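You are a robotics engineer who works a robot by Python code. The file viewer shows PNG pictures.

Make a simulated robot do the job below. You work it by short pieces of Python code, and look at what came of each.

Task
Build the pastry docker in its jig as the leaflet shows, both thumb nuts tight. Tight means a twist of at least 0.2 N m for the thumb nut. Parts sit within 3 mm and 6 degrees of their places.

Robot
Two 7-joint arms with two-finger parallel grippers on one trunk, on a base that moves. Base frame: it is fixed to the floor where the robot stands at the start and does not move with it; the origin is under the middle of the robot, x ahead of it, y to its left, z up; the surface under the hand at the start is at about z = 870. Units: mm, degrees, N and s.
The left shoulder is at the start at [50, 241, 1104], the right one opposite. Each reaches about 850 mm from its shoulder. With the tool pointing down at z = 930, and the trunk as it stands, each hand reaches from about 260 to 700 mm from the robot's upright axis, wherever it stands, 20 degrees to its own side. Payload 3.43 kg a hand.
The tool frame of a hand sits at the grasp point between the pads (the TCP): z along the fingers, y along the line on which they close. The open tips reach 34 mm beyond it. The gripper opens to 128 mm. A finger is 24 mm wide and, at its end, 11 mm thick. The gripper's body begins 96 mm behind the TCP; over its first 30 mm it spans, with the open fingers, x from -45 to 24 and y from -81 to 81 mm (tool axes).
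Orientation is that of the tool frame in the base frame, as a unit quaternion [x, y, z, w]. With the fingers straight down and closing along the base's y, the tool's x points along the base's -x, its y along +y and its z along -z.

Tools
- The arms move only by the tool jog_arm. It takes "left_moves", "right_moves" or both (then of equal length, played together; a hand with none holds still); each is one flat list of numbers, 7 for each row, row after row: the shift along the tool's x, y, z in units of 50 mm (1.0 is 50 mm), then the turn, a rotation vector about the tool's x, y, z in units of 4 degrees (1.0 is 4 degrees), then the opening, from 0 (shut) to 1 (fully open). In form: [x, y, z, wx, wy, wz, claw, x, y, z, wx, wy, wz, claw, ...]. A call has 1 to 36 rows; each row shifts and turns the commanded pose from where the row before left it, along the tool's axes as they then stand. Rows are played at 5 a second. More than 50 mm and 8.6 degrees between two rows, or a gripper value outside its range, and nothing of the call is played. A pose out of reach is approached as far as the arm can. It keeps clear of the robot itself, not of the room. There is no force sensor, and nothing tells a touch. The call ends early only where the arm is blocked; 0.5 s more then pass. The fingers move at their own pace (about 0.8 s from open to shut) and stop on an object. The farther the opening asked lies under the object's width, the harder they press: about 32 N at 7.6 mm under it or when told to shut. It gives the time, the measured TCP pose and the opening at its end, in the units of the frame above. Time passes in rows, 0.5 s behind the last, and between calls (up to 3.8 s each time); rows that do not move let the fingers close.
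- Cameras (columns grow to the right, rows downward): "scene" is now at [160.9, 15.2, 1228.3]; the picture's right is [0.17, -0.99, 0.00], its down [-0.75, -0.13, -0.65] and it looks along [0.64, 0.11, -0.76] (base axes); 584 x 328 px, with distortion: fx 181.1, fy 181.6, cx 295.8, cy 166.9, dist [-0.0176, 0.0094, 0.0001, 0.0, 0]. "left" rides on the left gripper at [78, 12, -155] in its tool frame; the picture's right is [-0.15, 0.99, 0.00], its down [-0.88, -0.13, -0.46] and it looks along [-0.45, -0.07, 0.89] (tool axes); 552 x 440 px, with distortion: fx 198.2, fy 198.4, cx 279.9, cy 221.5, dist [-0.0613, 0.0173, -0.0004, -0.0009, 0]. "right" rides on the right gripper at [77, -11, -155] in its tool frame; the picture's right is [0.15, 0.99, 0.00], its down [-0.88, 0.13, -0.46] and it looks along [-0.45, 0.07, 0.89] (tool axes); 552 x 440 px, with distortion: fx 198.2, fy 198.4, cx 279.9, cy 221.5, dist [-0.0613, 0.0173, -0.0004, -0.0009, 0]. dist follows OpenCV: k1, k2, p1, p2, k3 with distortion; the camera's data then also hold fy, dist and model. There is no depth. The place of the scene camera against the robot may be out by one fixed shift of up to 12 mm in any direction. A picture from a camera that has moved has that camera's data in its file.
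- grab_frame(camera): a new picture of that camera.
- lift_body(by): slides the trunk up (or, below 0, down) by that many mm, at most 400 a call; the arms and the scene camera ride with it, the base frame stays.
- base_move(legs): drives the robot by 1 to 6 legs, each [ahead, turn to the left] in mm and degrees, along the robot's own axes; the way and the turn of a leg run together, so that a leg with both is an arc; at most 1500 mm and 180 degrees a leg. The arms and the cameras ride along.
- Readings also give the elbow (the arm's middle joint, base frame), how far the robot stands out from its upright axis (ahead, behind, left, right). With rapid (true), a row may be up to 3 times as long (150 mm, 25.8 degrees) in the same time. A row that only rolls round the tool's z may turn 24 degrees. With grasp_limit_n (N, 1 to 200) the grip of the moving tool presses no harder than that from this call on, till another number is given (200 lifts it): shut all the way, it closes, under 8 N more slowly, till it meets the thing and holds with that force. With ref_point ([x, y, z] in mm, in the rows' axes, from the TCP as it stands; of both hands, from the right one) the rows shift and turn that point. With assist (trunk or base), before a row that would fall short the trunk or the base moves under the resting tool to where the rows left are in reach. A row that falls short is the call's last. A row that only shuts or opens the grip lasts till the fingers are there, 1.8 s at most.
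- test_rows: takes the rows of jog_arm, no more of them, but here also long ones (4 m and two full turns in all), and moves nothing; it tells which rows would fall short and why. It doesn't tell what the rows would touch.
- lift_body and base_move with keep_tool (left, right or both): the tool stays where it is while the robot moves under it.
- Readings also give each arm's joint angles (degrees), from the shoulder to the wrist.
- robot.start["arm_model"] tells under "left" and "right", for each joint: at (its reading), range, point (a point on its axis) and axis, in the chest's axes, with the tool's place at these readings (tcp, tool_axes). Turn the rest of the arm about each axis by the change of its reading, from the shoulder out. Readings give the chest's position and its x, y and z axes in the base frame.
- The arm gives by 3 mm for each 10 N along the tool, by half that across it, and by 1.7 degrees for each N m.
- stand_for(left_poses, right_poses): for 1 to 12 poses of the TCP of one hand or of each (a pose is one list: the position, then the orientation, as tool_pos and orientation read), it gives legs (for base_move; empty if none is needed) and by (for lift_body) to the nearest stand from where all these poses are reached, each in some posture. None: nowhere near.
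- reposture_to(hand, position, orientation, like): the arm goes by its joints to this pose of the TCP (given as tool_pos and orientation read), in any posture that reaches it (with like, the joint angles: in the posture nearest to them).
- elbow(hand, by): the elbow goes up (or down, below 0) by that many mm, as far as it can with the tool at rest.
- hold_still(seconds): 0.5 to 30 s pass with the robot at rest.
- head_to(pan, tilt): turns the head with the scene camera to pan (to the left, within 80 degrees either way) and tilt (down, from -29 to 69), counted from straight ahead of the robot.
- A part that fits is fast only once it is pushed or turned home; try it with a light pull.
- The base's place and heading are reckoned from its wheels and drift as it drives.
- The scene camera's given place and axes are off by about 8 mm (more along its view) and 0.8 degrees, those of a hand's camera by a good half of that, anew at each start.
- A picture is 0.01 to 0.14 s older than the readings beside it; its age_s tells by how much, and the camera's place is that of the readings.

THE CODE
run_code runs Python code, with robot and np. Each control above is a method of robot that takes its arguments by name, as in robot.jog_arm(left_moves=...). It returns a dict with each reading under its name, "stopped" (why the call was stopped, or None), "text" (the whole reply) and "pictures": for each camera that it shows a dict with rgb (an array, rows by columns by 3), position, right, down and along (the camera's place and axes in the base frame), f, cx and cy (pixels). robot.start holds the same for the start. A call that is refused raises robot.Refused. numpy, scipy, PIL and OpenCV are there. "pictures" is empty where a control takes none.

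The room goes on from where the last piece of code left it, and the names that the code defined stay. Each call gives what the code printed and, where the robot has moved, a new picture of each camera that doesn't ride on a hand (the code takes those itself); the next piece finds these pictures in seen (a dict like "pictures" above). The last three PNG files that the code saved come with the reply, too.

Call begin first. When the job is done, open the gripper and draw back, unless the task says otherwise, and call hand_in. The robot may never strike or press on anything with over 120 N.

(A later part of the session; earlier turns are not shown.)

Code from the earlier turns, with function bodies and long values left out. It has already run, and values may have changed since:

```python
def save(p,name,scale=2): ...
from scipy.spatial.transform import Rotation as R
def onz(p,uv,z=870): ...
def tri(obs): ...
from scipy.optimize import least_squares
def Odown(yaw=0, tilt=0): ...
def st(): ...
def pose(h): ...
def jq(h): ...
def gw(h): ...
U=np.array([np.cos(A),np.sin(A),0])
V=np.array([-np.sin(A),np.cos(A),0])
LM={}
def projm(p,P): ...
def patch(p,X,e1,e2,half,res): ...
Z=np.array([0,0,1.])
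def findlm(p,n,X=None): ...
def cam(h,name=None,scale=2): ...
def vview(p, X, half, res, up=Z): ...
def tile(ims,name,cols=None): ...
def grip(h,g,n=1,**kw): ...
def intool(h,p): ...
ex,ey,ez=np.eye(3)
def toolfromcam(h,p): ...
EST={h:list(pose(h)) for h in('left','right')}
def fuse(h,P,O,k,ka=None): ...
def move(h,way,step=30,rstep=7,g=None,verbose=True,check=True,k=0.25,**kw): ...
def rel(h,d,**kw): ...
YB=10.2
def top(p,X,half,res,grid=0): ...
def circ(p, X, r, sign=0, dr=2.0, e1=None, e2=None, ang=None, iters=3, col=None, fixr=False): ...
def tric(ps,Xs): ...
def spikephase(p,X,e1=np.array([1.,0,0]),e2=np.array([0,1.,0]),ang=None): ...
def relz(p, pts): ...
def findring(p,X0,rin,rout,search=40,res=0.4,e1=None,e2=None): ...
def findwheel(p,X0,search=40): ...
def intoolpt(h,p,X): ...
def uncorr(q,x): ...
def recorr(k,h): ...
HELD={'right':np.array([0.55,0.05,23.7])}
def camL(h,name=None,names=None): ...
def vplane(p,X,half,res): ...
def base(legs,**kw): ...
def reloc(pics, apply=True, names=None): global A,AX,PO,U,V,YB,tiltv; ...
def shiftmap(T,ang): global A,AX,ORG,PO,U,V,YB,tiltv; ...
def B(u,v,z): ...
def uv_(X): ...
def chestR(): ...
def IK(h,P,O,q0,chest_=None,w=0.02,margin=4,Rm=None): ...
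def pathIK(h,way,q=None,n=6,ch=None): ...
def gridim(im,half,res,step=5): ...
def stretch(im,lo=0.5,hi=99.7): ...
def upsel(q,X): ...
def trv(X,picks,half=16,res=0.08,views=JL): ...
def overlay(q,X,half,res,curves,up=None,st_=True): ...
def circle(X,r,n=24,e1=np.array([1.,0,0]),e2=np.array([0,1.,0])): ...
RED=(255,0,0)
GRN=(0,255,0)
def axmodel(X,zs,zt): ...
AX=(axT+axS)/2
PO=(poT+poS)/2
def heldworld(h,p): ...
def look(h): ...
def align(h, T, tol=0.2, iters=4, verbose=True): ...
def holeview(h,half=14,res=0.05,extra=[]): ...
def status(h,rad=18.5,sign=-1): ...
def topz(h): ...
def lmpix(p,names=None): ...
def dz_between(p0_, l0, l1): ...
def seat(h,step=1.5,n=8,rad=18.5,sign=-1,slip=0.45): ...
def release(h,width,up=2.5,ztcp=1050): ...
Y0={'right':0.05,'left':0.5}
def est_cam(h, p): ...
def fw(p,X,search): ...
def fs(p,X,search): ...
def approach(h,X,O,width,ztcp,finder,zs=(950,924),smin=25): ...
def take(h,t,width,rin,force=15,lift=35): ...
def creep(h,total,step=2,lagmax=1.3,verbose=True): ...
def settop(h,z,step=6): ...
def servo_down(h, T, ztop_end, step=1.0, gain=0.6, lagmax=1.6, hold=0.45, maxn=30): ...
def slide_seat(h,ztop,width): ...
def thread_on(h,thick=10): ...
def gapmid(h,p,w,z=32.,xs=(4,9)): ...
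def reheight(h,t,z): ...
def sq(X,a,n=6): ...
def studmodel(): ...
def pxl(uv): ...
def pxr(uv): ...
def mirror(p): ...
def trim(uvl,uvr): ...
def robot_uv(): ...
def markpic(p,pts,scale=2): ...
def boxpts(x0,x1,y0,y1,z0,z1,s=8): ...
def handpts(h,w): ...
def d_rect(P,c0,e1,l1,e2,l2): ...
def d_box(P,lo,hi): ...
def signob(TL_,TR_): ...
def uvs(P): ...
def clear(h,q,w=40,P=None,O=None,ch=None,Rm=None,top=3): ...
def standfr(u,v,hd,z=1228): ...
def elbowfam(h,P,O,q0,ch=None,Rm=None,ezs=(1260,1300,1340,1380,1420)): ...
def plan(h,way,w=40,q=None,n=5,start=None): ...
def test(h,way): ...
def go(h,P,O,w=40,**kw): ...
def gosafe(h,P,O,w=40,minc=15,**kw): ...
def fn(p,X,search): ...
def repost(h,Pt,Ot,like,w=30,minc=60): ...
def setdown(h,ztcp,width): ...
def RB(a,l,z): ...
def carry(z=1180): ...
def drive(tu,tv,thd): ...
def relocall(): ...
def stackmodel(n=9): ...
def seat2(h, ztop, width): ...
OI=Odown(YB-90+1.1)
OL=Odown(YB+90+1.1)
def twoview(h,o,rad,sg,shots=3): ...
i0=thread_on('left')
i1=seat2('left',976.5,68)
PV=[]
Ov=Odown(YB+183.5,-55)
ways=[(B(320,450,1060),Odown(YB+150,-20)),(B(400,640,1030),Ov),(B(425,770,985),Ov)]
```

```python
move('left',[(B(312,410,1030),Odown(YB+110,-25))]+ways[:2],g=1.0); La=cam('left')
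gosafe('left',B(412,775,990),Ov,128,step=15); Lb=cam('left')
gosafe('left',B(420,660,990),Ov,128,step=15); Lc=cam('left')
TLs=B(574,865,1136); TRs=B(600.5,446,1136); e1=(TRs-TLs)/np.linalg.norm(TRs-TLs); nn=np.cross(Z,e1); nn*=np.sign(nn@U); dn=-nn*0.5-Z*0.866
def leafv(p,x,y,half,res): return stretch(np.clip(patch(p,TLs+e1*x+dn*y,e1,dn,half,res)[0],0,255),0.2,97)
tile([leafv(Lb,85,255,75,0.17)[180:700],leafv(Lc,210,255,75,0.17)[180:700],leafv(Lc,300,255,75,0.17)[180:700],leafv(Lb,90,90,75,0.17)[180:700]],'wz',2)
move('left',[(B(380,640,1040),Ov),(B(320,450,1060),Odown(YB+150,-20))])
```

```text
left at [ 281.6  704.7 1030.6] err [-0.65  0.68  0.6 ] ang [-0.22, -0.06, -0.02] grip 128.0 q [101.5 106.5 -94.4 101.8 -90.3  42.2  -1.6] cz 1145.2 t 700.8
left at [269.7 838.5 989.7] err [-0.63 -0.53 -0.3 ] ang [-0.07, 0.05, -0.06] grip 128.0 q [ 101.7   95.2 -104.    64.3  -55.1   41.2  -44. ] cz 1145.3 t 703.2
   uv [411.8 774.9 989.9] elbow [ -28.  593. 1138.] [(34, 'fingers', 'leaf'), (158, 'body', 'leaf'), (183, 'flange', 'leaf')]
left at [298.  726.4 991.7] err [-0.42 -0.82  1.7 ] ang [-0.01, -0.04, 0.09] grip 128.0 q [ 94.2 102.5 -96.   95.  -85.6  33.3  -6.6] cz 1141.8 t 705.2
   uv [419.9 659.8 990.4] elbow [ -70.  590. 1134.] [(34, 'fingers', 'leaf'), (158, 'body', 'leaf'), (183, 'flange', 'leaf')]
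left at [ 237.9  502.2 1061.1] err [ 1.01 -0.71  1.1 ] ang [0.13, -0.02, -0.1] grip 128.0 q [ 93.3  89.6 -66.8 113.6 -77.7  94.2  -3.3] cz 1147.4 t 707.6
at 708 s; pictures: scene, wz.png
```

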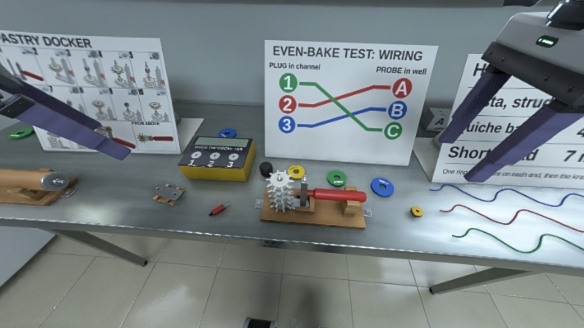

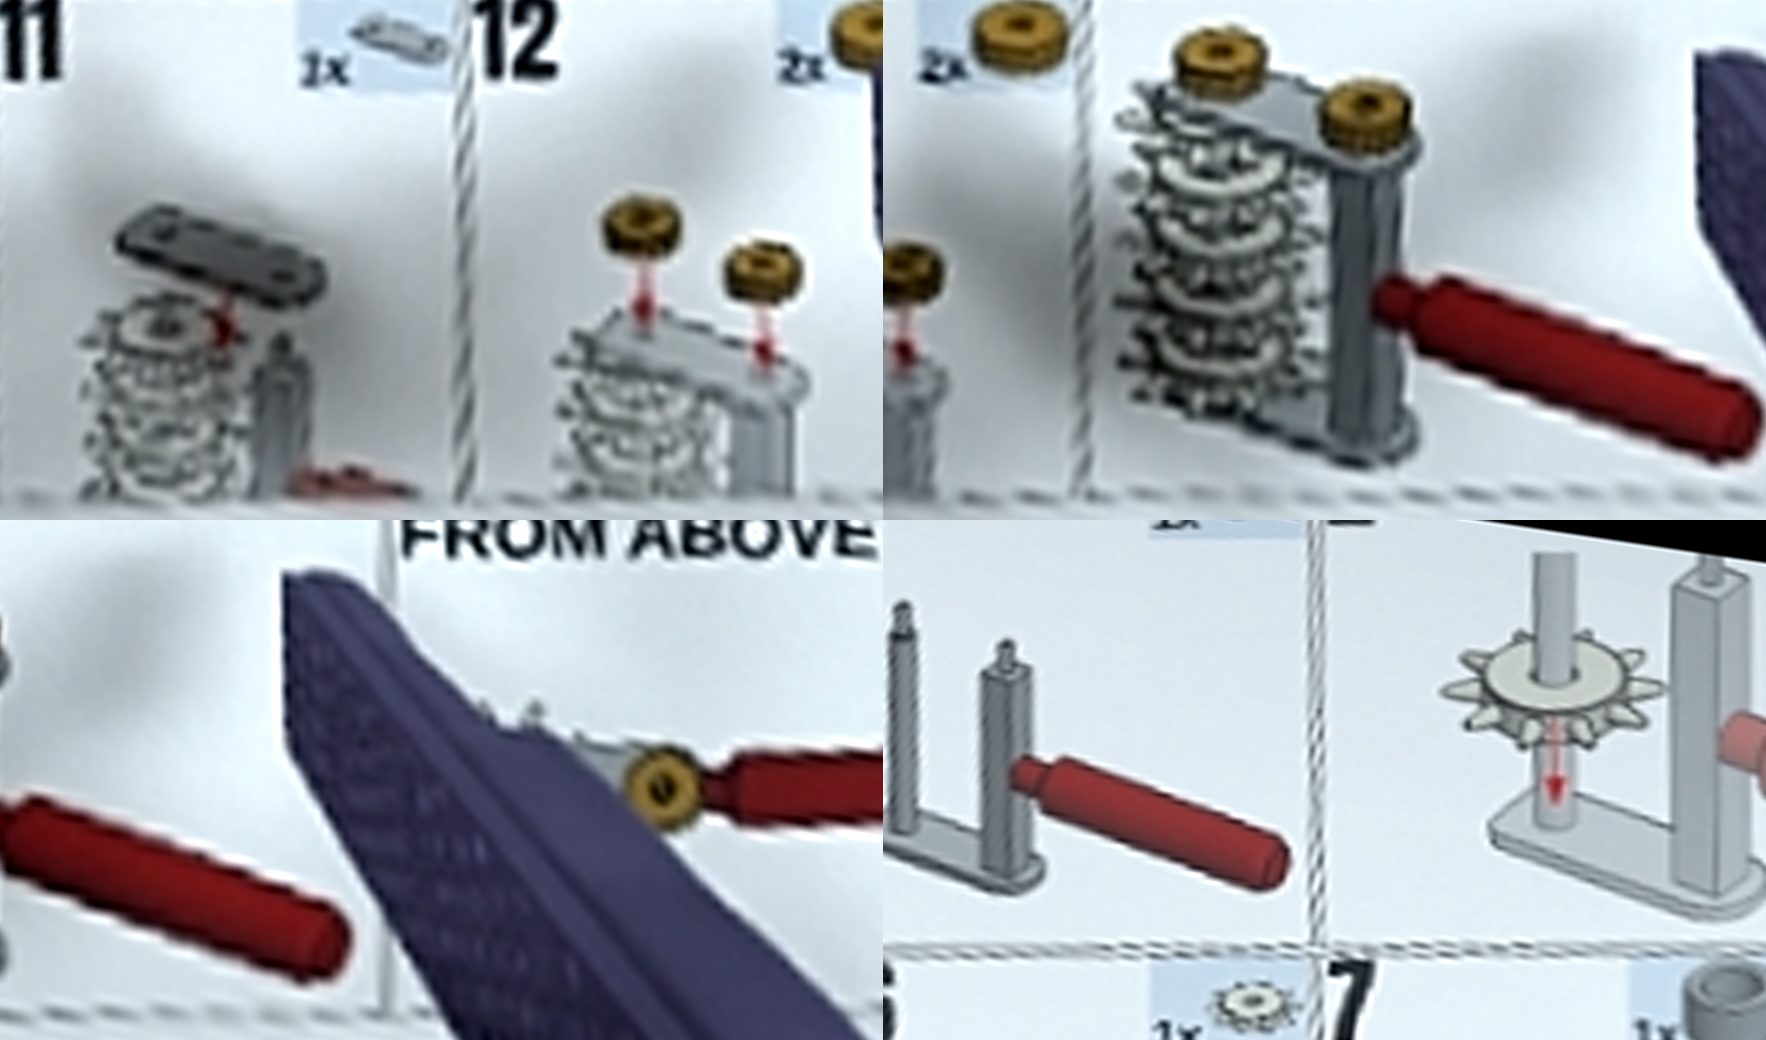

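```python
X0=B(309,392,886)
def tpt(picks):
    obs=[(q,projm(q,X0-V*(uv[0]*0.14-55)-U*(uv[1]*0.14-55))) for q,uv in zip(PV,picks) if uv]
    X,e=tri(obs); print(uv_(X),e); return X
H=[]
for g in [B(315,418,886),B(305.3,369,886)]:
    fs_=[circ(q,g,3.3,1,dr=1.5) for q in PV]; print([round(f[1],2) for f in fs_]); X,e=tric(PV,[f[0] for f in fs_]); print('hole',uv_(X),e); H.append(X)
print(np.linalg.norm(H[0]-H[1]))
pk=[tpt(x) for x in ([(298,228),(309,235),(307,237),(297,232)],[(519,272),(528,279),(531,281),(520,279)],[(241,484),(252,492),(260,490),(246,489)],[(468,530),(478,532),(482,533),(476,533)])]
mid=(H[0]+H[1])/2; ax_=(H[0]-H[1]); ax_[2]=0; ax_/=np.linalg.norm(ax_); lt=np.cross(Z,ax_)
for x in pk: print((x-mid)@ax_,(x-mid)@lt)
Ov=Odown(YB+170,-60)
ways=[(B(300,400,1010),Odown(YB+170,-35)),(B(285,388,935),Odown(YB+170,-55))]
plan('left',ways,128); print(test('left',ways))
```

```text
[np.float64(3.21), np.float64(3.0), np.float64(3.05), np.float64(3.11)]
hole [315.03 417.93 886.26] [0.51, 0.23, 0.76, 0.08]
[np.float64(3.36), np.float64(3.1), np.float64(3.26), np.float64(3.11)]
hole [305.2  368.52 886.37] [0.47, 0.15, 0.57, 0.03]
50.37711348272352
[331.53 405.14 882.58] [0.51, 0.12, 0.44, 0.42]
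[325.16 373.64 882.91] [0.59, 0.24, 0.77, 0.09]
[295.27 412.57 883.05] [1.05, 0.37, 1.22, 0.26]
[289.35 380.43 884.66] [1.04, 0.13, 0.77, 0.29]
15.860221306899696 -18.6753545219838
-16.2754828343025 -18.572890361897283
16.079717317460315 18.330785262679566
-16.596137765253783 17.87745044505011
[ 300.  400. 1010.] q [ 90. 105. -75. 141. -95.  68.  29.] err 0.0 elbow [ -80.  587. 1153.] (134, 'fingers', 'leaf')
[285. 388. 935.] q [  71.  117. -100.  142. -151.   17.   54.] err 27.4 elbow [-137.  568. 1184.] (123, 'fingers', 'leaf')
left hand would fall short: row 2 (row 2: joint 4 at its end (1 is at the shoulder); short by 61.0 mm and 15.0 degrees; the last pose is in reach with the trunk moved by -250.0 mm; with assist the robot looks for a place from which the rows are in reach)
at 708 s; pictures: scene
```

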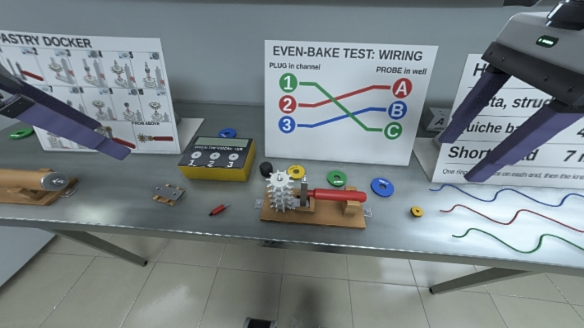

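```python
ZP=886.3
def holes(p,Hs,r=3.15):
    f=[circ(p,x,r,1,dr=1.5) for x in Hs]; return [x[0] for x in f],[round(x[1],2) for x in f],[round(x[2],2) for x in f]
HP=[np.array([x[0],x[1],ZP]) for x in H]; d=HP[0]-HP[1]; yawP=np.degrees(np.arctan2(d[1],d[0]))+180; print(yawP-YB)
OP=Odown(yawP); mid=(HP[0]+HP[1])/2
ways=[(B(312,400,1030),Odown(YB+180)),(mid+Z*100,Odown(YB+220)),(mid+Z*65,OP)]
plan('left',ways,38); move('left',ways,g=38/128)
for z in (945,926):
    T=np.array([mid[0],mid[1],z])-OP@[0,Y0['left'],0]; move('left',[(T,OP)],step=9,k=0.25,verbose=False)
    p=cam('left'); fuse('left',*toolfromcam('left',p),0.25); pe=est_cam('left',p); HP,rs,es=holes(pe,HP); mid=(HP[0]+HP[1])/2; d=HP[0]-HP[1]; yawP=np.degrees(np.arctan2(d[1],d[0]))+180; OP=Odown(yawP)
    print(z,uv_(mid),round(yawP-YB,2),rs,es,np.linalg.norm(d).round(2),toolfromcam('left',p)[0][2])
T=np.array([mid[0],mid[1],921])-OP@[0,Y0['left'],0]; move('left',[(T,OP)],step=4,k=0,verbose=False)
p=cam('left'); save(p,'w.png',2); print(lmpix(p).keys())
```

```text
258.7544713759863
[ 312.  400. 1030.] q [ 94.  73. -71. 112. -80. 110.  42.] err 0.0 elbow [  89.  572. 1161.] (155, 'fingers', 'leaf')
[310. 393. 986.] q [ 90.  74. -75. 116. -84. 103.  82.] err 0.0 elbow [  81.  575. 1152.] (143, 'fingers', 'leaf')
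[310. 393. 951.] q [ 86.  75. -78. 117. -87.  98. 121.] err 0.0 elbow [  76.  577. 1145.] (114, 'fingers', 'leaf')
left at [236.6 445.5 949.5] err [-0.54  0.22 -1.8 ] ang [0.0, 0.0, 0.15] grip 55.9 q [ 84.2  75.4 -77.7 117.3 -88.2  96.7 120.8] cz 1157.6 t 711.6
945 [309.85 391.96 886.3 ] 258.84 [np.float64(3.05), np.float64(3.47)] [0.09, 0.1] 50.7 945.0987944440532
926 [310.32 392.77 886.3 ] 258.9 [np.float64(3.11), np.float64(3.49)] [0.09, 0.08] 50.32 926.1651530186256
dict_keys(['s1'])
at 715 s; pictures: scene, w.png
```

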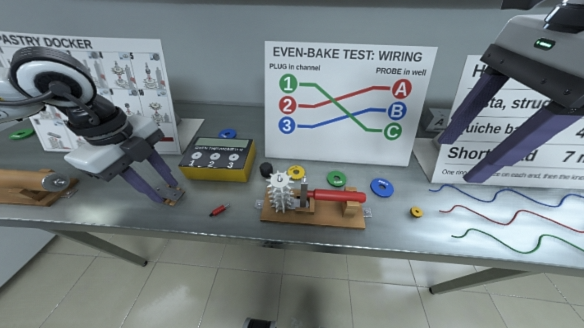

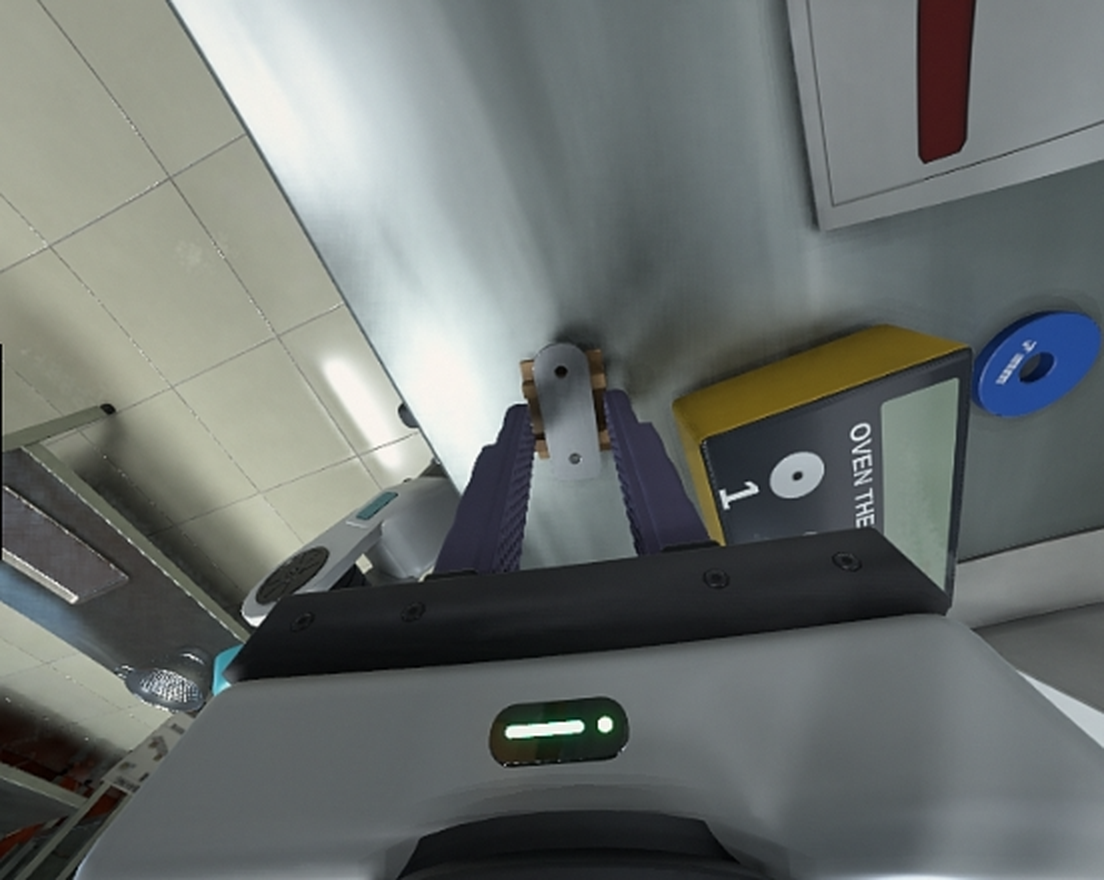

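```python
print(gw('left'))
def plate_in_tool(p,guess):
    # pose of the camera against the plate's holes and socket 1, translation only
    pe=est_cam('left',p); Hs,rs,es=holes(pe,guess); obs=[(HP0[i],projm(pe,Hs[i])) for i in range(2)]; f=findlm(pe,'s1'); obs.append((S10,f[0]))
    def r(x):
        q=dict(pe); q['position']=pe['position']+x; return np.concatenate([projm(q,X)-uv for X,uv in obs])
    s=least_squares(r,np.zeros(3)); return EST['left'][0]+s.x,np.abs(s.fun).max()
pe=est_cam('left',p); HP0,_,_=holes(pe,HP); S10=onz(pe,findlm(pe,'s1')[0],LM['s1'][2]); print(S10-LM['s1'])
print([EST['left'][1].T@(x-EST['left'][0]) for x in HP0])
z0=EST['left'][0][2]
for i in range(6):
    rel('left',(0,0,-1),verbose=False); p=cam('left'); Pt,e=plate_in_tool(p,HP0)
    print('cmd',EST['left'][0][2].round(1),'true',Pt[2].round(2),'xy',(Pt-EST['left'][0])[:2],round(e,2),'cam',toolfromcam('left',p)[0][2].round(1),'read',pose('left')[0][2])
    if Pt[2]-EST['left'][0][2]>1.6: break
tile([stretch(vview(intool('left',p),np.array([0,0.8,31.]),45,0.1,ex)[0])],'wz')
```

```text
38.2
[-0.01 -0.37  0.  ]
[array([24.78,  0.59, 34.7 ]), array([-25.95,   0.33,  34.7 ])]
cmd 920.0 true 919.91 xy [-0.05 -0.16] 0.07 cam 920.0 read 918.9
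cmd 919.0 true 919.75 xy [ 0.27 -1.21] 0.14 cam 920.4 read 919.1
cmd 918.0 true 918.87 xy [-0.04 -0.38] 0.18 cam 918.8 read 918.9
cmd 917.0 true 917.98 xy [-0.09  0.07] 0.16 cam 917.9 read 919.6
cmd 916.0 true 916.83 xy [-0.16 -0.17] 0.14 cam 916.6 read 917.2
cmd 915.0 true 916.85 xy [-0.11  0.02] 0.12 cam 916.4 read 917.0
at 718 s; pictures: scene, wz.png
```

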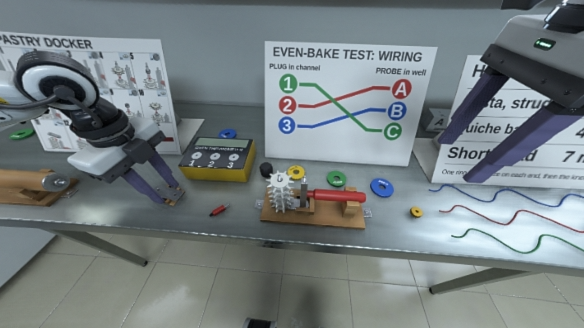

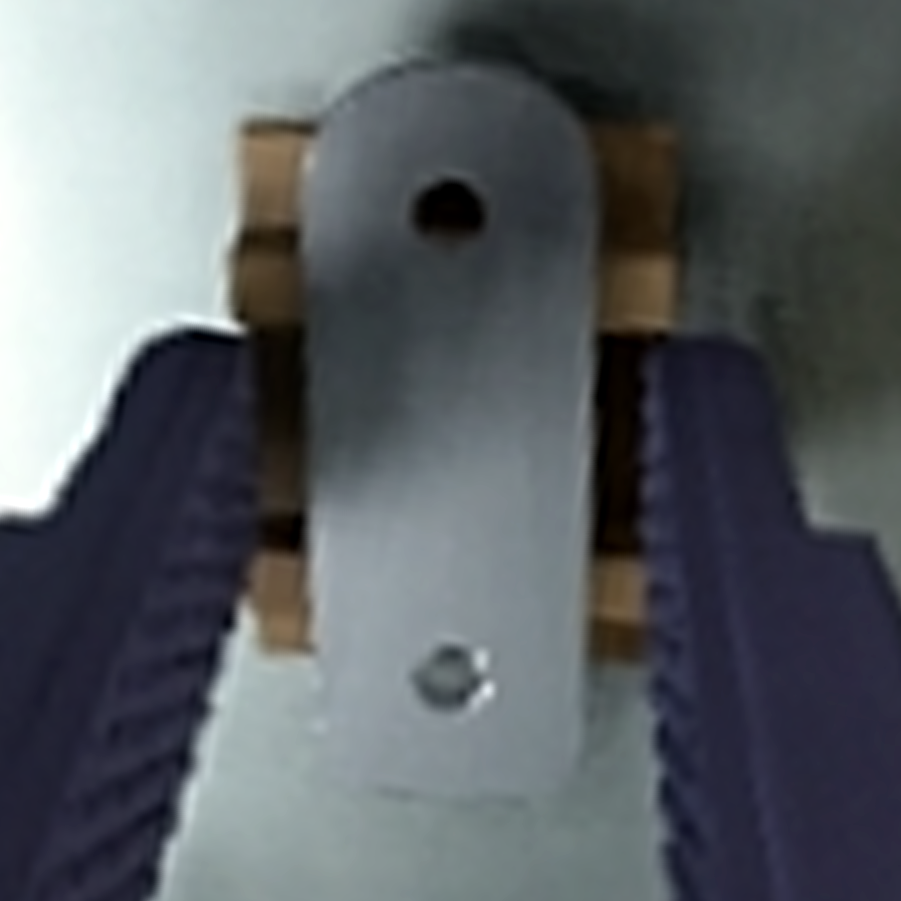

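```python
rel('left',(0,0,1.6),verbose=False); p=cam('left'); Pt,e=plate_in_tool(p,HP0); print(Pt[2],e)
Ht=[EST['left'][1].T@(x-Pt) for x in HP0]; print(Ht)
print('grip',grip('left',0.08,2,grasp_limit_n=20))
p=intool('left',cam('left')); print(holes(p,Ht))
rel('left',(0,0,6),step=2,verbose=False); rel('left',(0,0,30),step=8,verbose=False)
p=intool('left',cam('left')); print(holes(p,Ht),gw('left'))
tile([stretch(vview(p,np.array([0,0.8,31.]),45,0.1,ex)[0])],'wz')
```

```text
916.3099875249819 0.12950774527763542
[array([24.84,  0.86, 30.01]), array([-25.88,   0.61,  30.01])]
grip 26.2
([array([25.23,  0.49, 30.01]), array([-25.52,   0.49,  30.01])], [np.float64(2.9), np.float64(3.65)], [0.14, 0.13])
([array([25.85, -0.53, 30.01]), array([-25.8 ,   0.53,  30.01])], [np.float64(3.49), np.float64(3.53)], [0.14, 0.09]) 26.2
at 722 s; pictures: scene, wz.png
```

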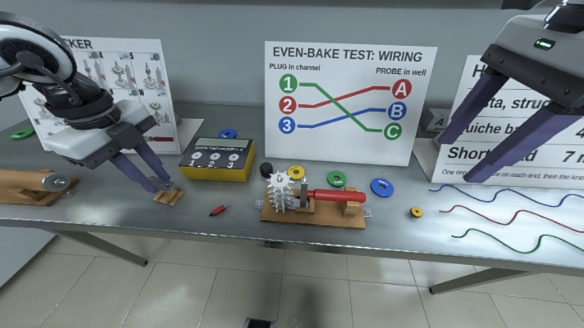

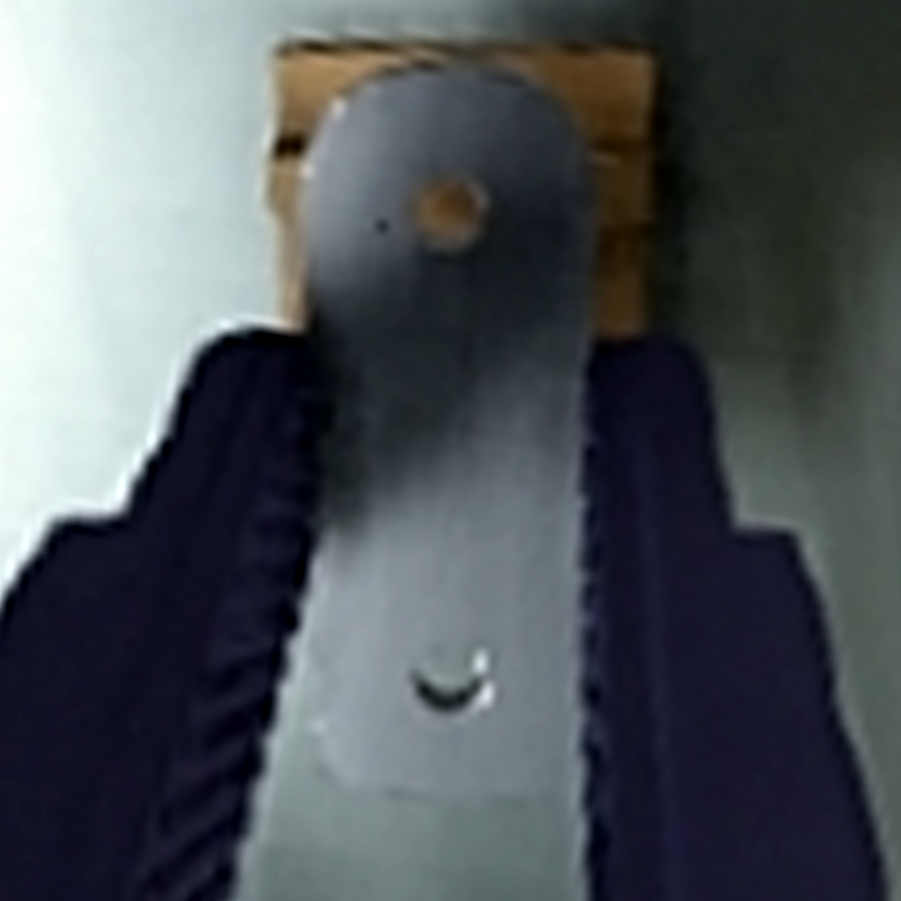

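```python
HELD['left']=np.array([-0.6,0.8,30.0])
move('left',[(B(310,380,1030),OP),(B(315,300,1050),Odown(YB+175)),(B(318,180,1045),OL)],rstep=6)
move('right',[(B(310,-100,1090),Odown(YB-90,-20)),(B(315,0,1035),Odown(YB-90,-45))],g=0.6)
qh=look('left'); qo=look('right'); P,O=toolfromcam('left',qh); print(qh['n'],qo['n'],gw('left'))
Hw=[P+O@np.array(x) for x in ([24.6,0.9,30.0],[-25.8,0.7,30.0])]
def platemodel(Hw): return [(circle(x,3.3,16),RED) for x in Hw]
tile([overlay(q,x,9,0.04,platemodel(Hw),up=O[:,0]*(1 if q is qh else -1)) for q in (qh,qo) for x in Hw]+[],'wz',4)
tile([overlay(qh,(Hw[0]+Hw[1])/2,45,0.12,[],up=O[:,0]),overlay(qo,(Hw[0]+Hw[1])/2,45,0.12,[],up=Z)],'w')
```

```text
left at [ 283.9  237.8 1044.3] err [ 1.53  1.03 -0.7 ] ang [-0.16, -0.02, -0.35] grip 26.2 q [104.3  38.3 -82.2 110.8 -73.3 101.1 -14.2] cz 1150.2 t 728.8
right at [ 310.4   59.3 1035.2] err [-0.65  0.26  0.2 ] ang [-0.09, -0.1, -0.15] grip 77.3 q [ 90.1  52.  -79.7 119.3 -66.5  57.7 -26.2] cz 1149.6 t 730.9
5 7 26.2
at 731 s; pictures: scene, wz.png, w.png
```

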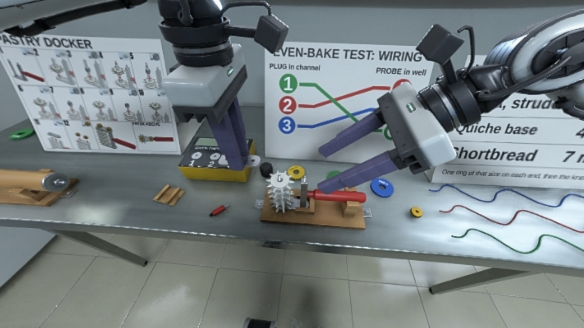

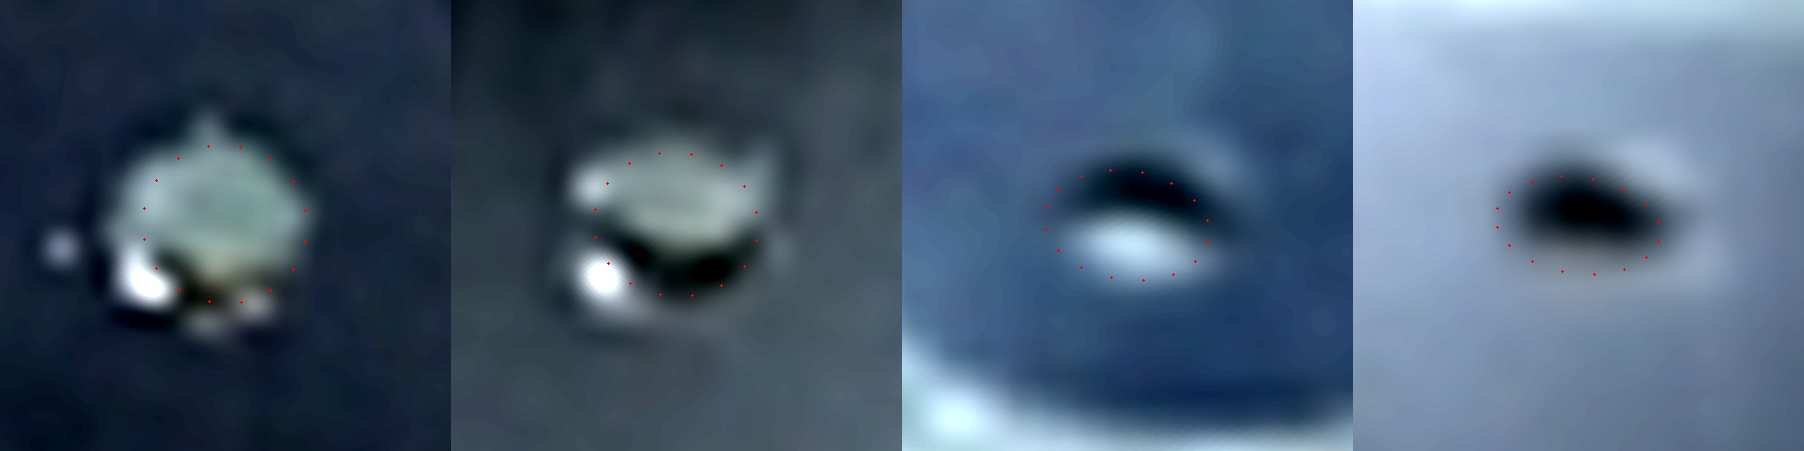

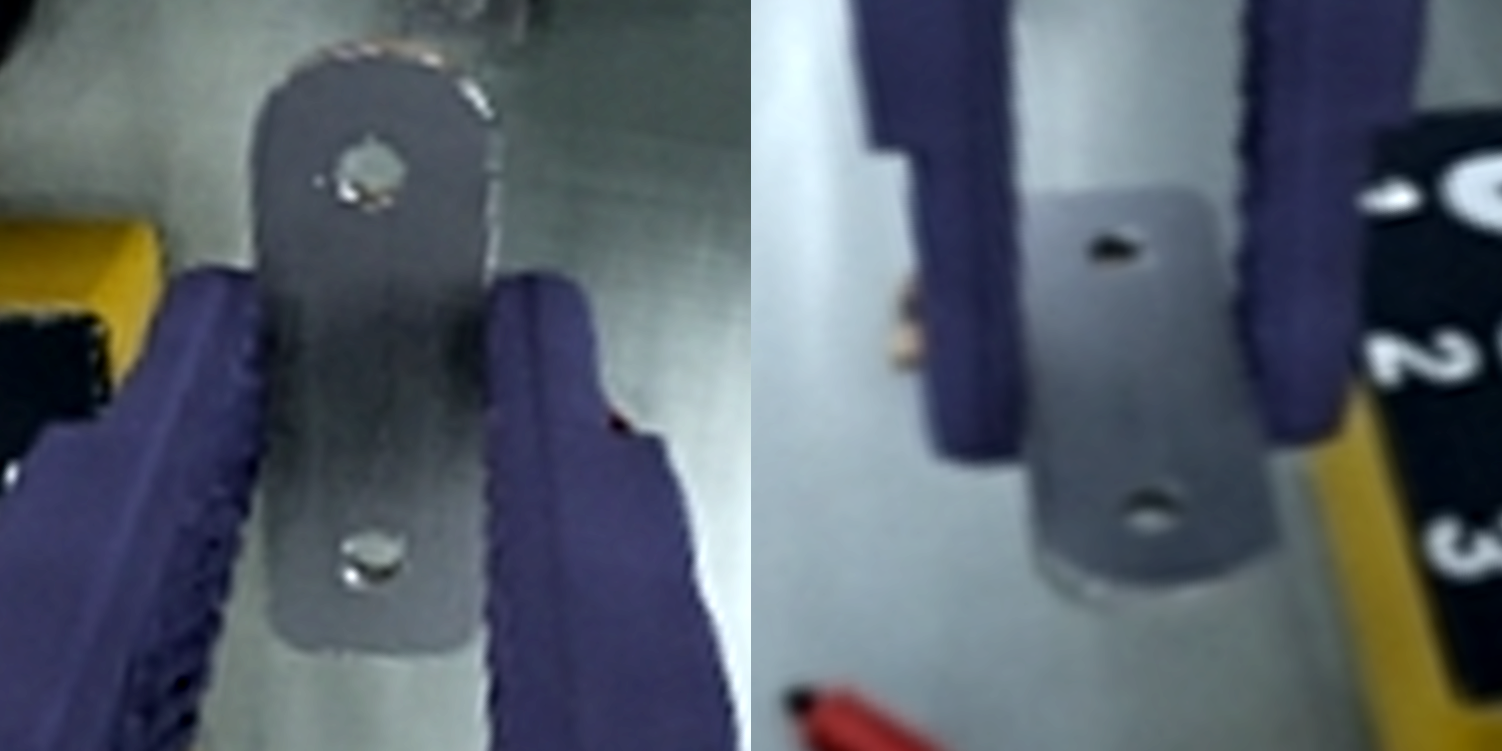

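```python
move('right',[(B(310,-100,1090),Odown(YB-90,-20)),(B(330,-200,1080),OI)])
HELD['left']=np.array([0.15,0.6,29.3]); MID=(AX+PO)/2; dS=PO-AX; yawS=np.degrees(np.arctan2(dS[1],dS[0]))+180; print(yawS-YB,np.linalg.norm(dS))
def fixori(h,Otarget):
    q=look(h); P,O=toolfromcam(h,q); e=R.from_matrix(Otarget@O.T).as_rotvec(degrees=True); print(' ori err',e)
    Xh=EST[h][0]+EST[h][1]@HELD[h]; On=R.from_rotvec(e,degrees=True).as_matrix()@EST[h][1]
    move(h,[(Xh-On@HELD[h],On)],k=0,check=False,verbose=False)
OS=Odown(yawS)
move('left',[(MID+[0,0,55],OS)])
q=look('left'); tile([overlay(q,x-Z*6,12,0.05,studmodel(),up=U) for x in (AX,PO)],'w')
settop('left',1001,4); fixori('left',OS); align('left',MID,0.3,3); settop('left',997.5,2); q=align('left',MID,0.3,3)
P,O=toolfromcam('left',q); print(R.from_matrix(OS@O.T).as_rotvec(degrees=True))
Hw=[P+O@(HELD['left']+[s_*25,0,0]) for s_ in (-1,1)]
tile([overlay(q,x,9,0.04,[(circle(x,3.3,16),GRN),(circle(y,2.4,16),RED)],up=U) for x,y in zip(Hw,(AX,PO))]+[stretch(vview(q,MID,45,0.2,U)[0])],'wz')
```

```text
right at [ 362.3 -134.9 1081.5] err [1.33 0.31 1.5 ] ang [0.15, 0.18, 0.06] grip 77.3 q [110.6  52.9 -84.3 107.9 -70.5 106.7 -32.8] cz 1150.9 t 733.0
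91.15884269583663 49.77010585755496
left at [ 292.5  137.3 1046.9] err [-0.45  0.18  0.4 ] ang [0.0, 0.0, -0.25] grip 26.2 q [105.7  20.6 -83.4 102.8 -72.8  98.3  -4.7] cz 1150.9 t 734.2
 ori err [ 0.11 -0.06  0.33]
 align n 4 err [-0.33 -0.78] raw [-0.08 -0.13] z 1001.25 lean [-0.08 -0.13]
 align n 4 err [-0.62  0.23] raw [-0.9   1.52] z 1001.79 lean [-0.13 -0.1 ]
 align n 4 err [0.43 0.46] raw [-0.12  2.92] z 1001.69 lean [-0.06 -0.15]
 align n 4 err [ 0.52 -0.5 ] raw [ 0.26 -0.17] z 997.73 lean [-0.11 -0.1 ]
 align n 4 err [0.36 0.15] raw [0.11 1.25] z 997.16 lean [-0.01 -0.15]
 align n 4 err [-0.73  0.01] raw [-1.06  0.41] z 997.08 lean [-0.06 -0.15]
[ 0.15 -0.06 -0.13]
at 738 s; pictures: scene, w.png, wz.png
```

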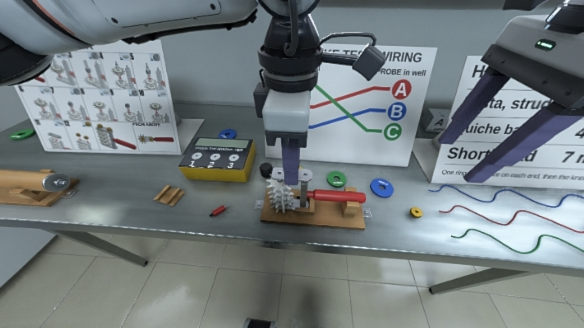

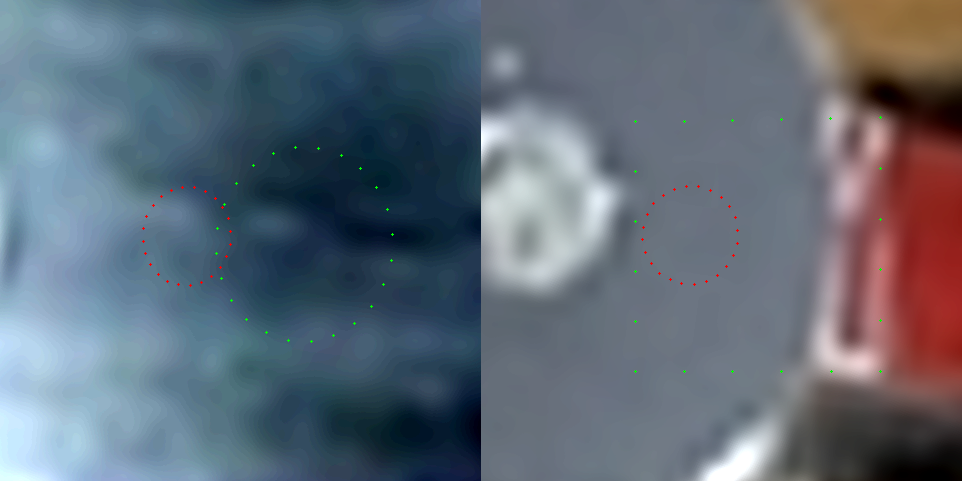

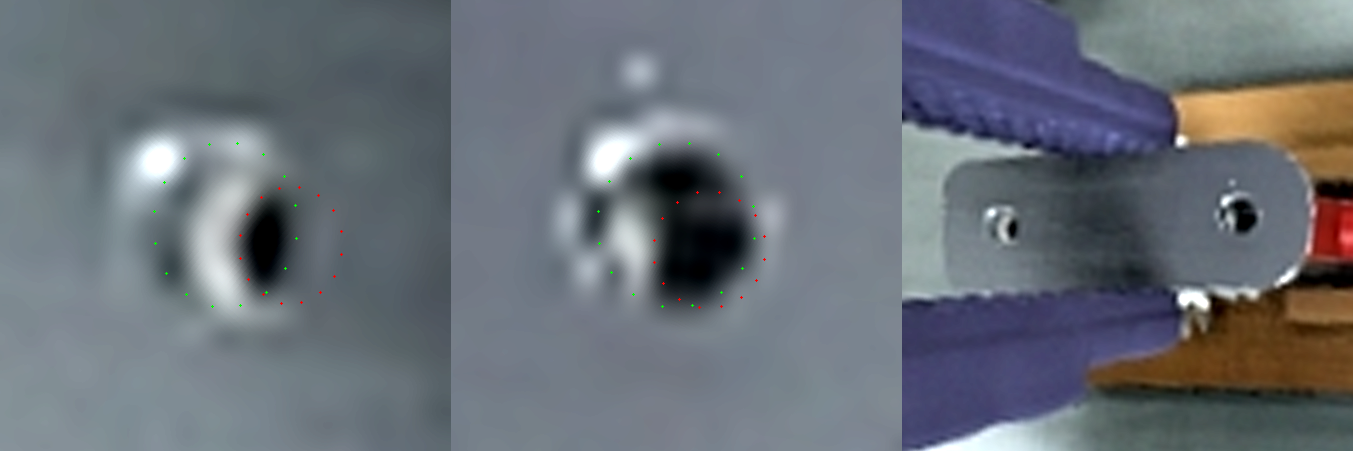

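```python
lag,q=servo_down('left',MID,989,step=0.9,lagmax=2.0)
P,O=toolfromcam('left',q); Hw=[P+O@(HELD['left']+[s_*25,0,0]) for s_ in (-1,1)]; print(lag,gw('left'))
tile([overlay(q,x,9,0.04,[(circle(x,3.3,16),GRN),(circle(y,2.4,16),RED)],up=U) for x,y in zip(Hw,(AX,PO))]+[stretch(vview(q,MID,45,0.2,U)[0])],'wz')
```

```text
top 997.1 cmd 997.5 lag 0.0 err [-0.73  0.02] n 4
  top 996.6 cmd 997.2 lag -0.2 err [0.43 0.21] n 4
  top 996.7 cmd 997.0 lag 0.1 err [0.41 0.21] n 4
  top 995.6 cmd 996.1 lag -0.0 err [-0.47 -0.03] n 4
  top 995.6 cmd 995.8 lag 0.2 err [-0.37  0.03] n 4
  top 994.3 cmd 994.9 lag -0.2 err [-0.29  0.14] n 4
  top 993.2 cmd 994.0 lag -0.4 err [-0.47  0.17] n 4
  top 993.0 cmd 993.7 lag -0.3 err [ 0.62 -0.84] n 4
  top 992.7 cmd 993.4 lag -0.3 err [0.56 0.54] n 4
  top 992.7 cmd 992.6 lag 0.5 err [0.5  0.57] n 4
  top 991.5 cmd 992.3 lag -0.4 err [ 0.67 -0.65] n 4
  top 991.3 cmd 992.0 lag -0.3 err [-0.46  0.14] n 4
  top 989.8 cmd 991.1 lag -0.9 err [-0.37  0.35] n 4
  top 989.7 cmd 990.8 lag -0.7 err [-0.19 -0.74] n 4
  top 989.4 cmd 990.6 lag -0.7 err [ 0.76 -0.53] n 4
  top 988.4 cmd 989.7 lag -0.9 err [-0.23  0.22] n 4
0 26.2
at 745 s; pictures: scene, wz.png
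```

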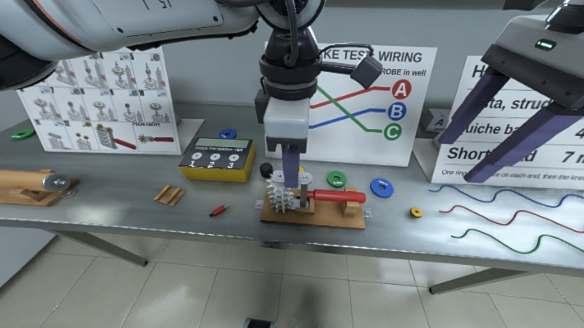

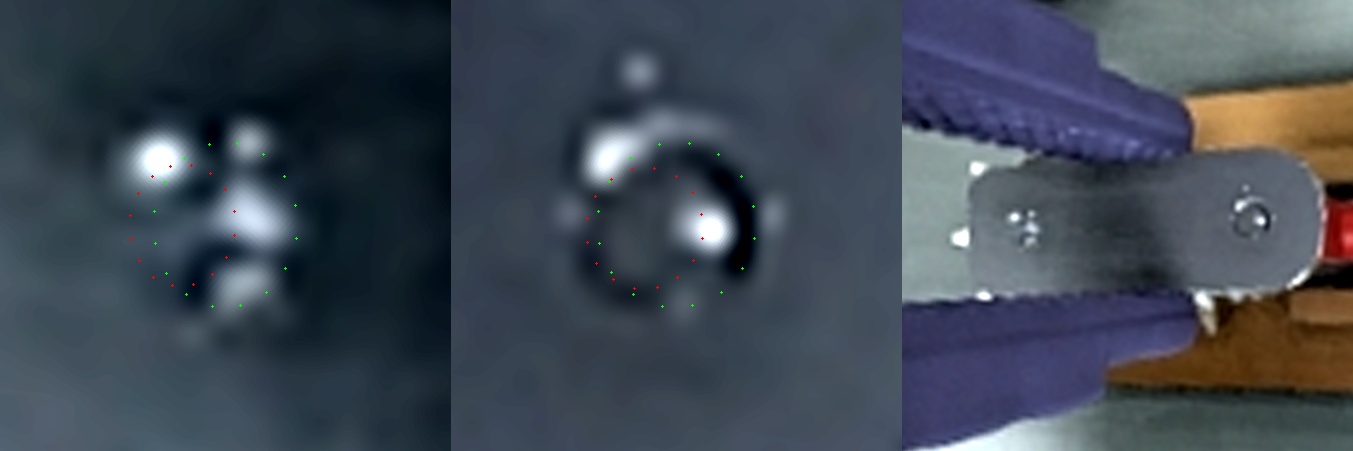

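```python
print(pose('left'), gw('left'), jq('left'))
print(pose('right'), gw('right'), jq('right'))
p=cam('left'); save(p,'l.png',2)
```

```text
(array([ 293.1,  135.6, 1017.7]), array([[ 0.2 , -0.98, -0.  ],
       [-0.98, -0.2 , -0.  ],
       [ 0.  ,  0.  , -1.  ]])) 26.2 [102.9  21.1 -85.2 104.9 -75.9  95.7  -3.5]
(array([ 362.2, -134.5, 1081.5]), array([[-0.2 ,  0.98, -0.  ],
       [ 0.98,  0.2 ,  0.  ],
       [ 0.  , -0.  , -1.  ]])) 77.3 [110.6  52.9 -84.3 108.  -70.5 106.7 -32.7]
at 745 s; pictures: l.png
```

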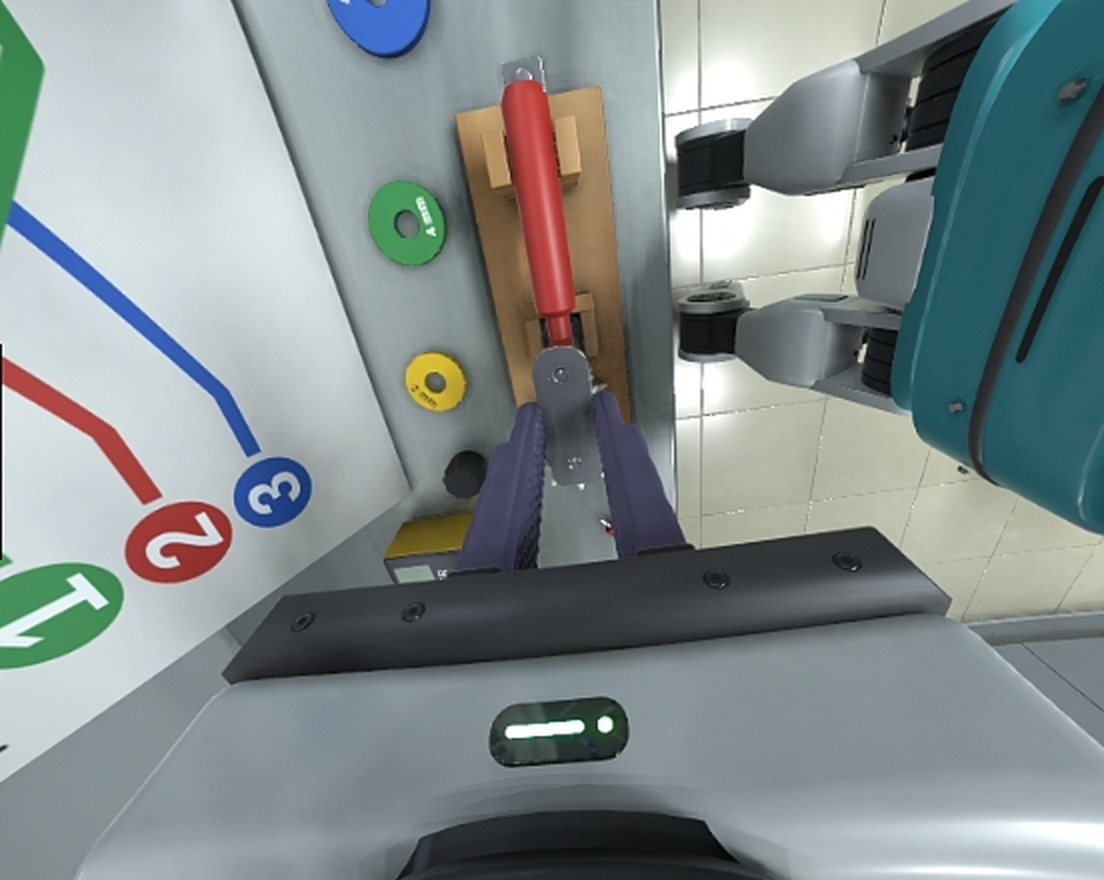

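```python
h='left'
q=look(h); print('start top',heldworld(h,q)[0][2].round(1), EST[h][0][2]-HELD[h][2])
for zz in (986,984,982.5,981,979.5):
    settop(h,zz,2); q=look(h); Xh=heldworld(h,q)[0]; zt=Xh[2]; print('  cmd',zz,'top',zt.round(1),uv_(Xh),'n',q['n'],'grip',gw(h))
    if zt-zz>2.2: break
save(q['raw'],'l.png',2)
```

```text
start top 988.4 989.6700000000001
  cmd 986 top 984.9 [311.31  79.55 984.89] n 4 grip 26.2
  cmd 984 top 983.6 [311.34  79.   983.63] n 4 grip 26.2
  cmd 982.5 top 981.6 [311.37  79.06 981.61] n 4 grip 26.4
  cmd 981 top 981.6 [311.35  79.08 981.64] n 4 grip 25.9
  cmd 979.5 top 981.6 [311.33  79.05 981.64] n 4 grip 25.9
at 747 s; pictures: scene, l.png
```

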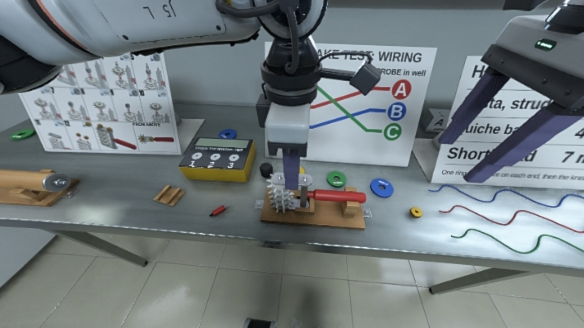

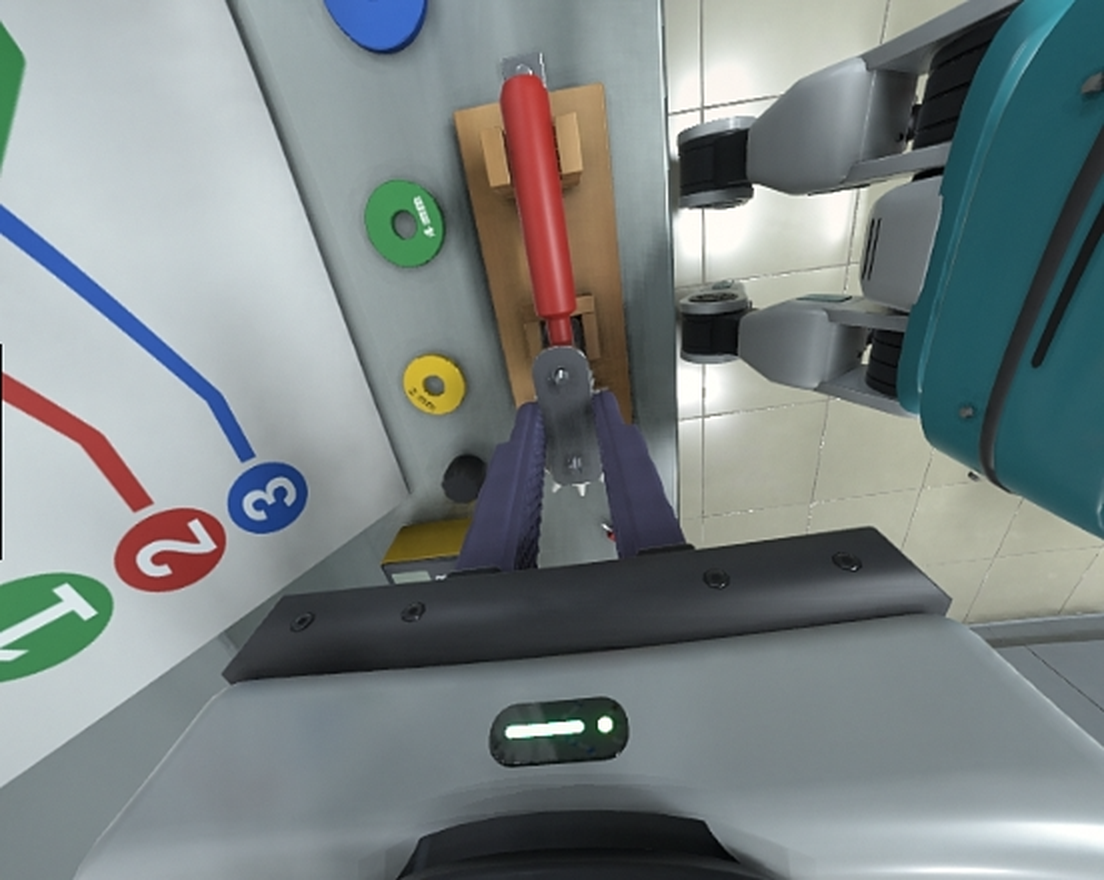

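```python
release('left',42,up=1.6)
q=look('left'); save(q['raw'],'l.png',2)
im=stretch(vview(q,AX-Z*10,60,0.15,U)[0]); tile([im],'v.png',1)
print(pose('left')[0], gw('left'))
```

```text
[ 294.2  134.6 1048.5] 42.1
at 750 s; pictures: scene, l.png, v.png.png
```

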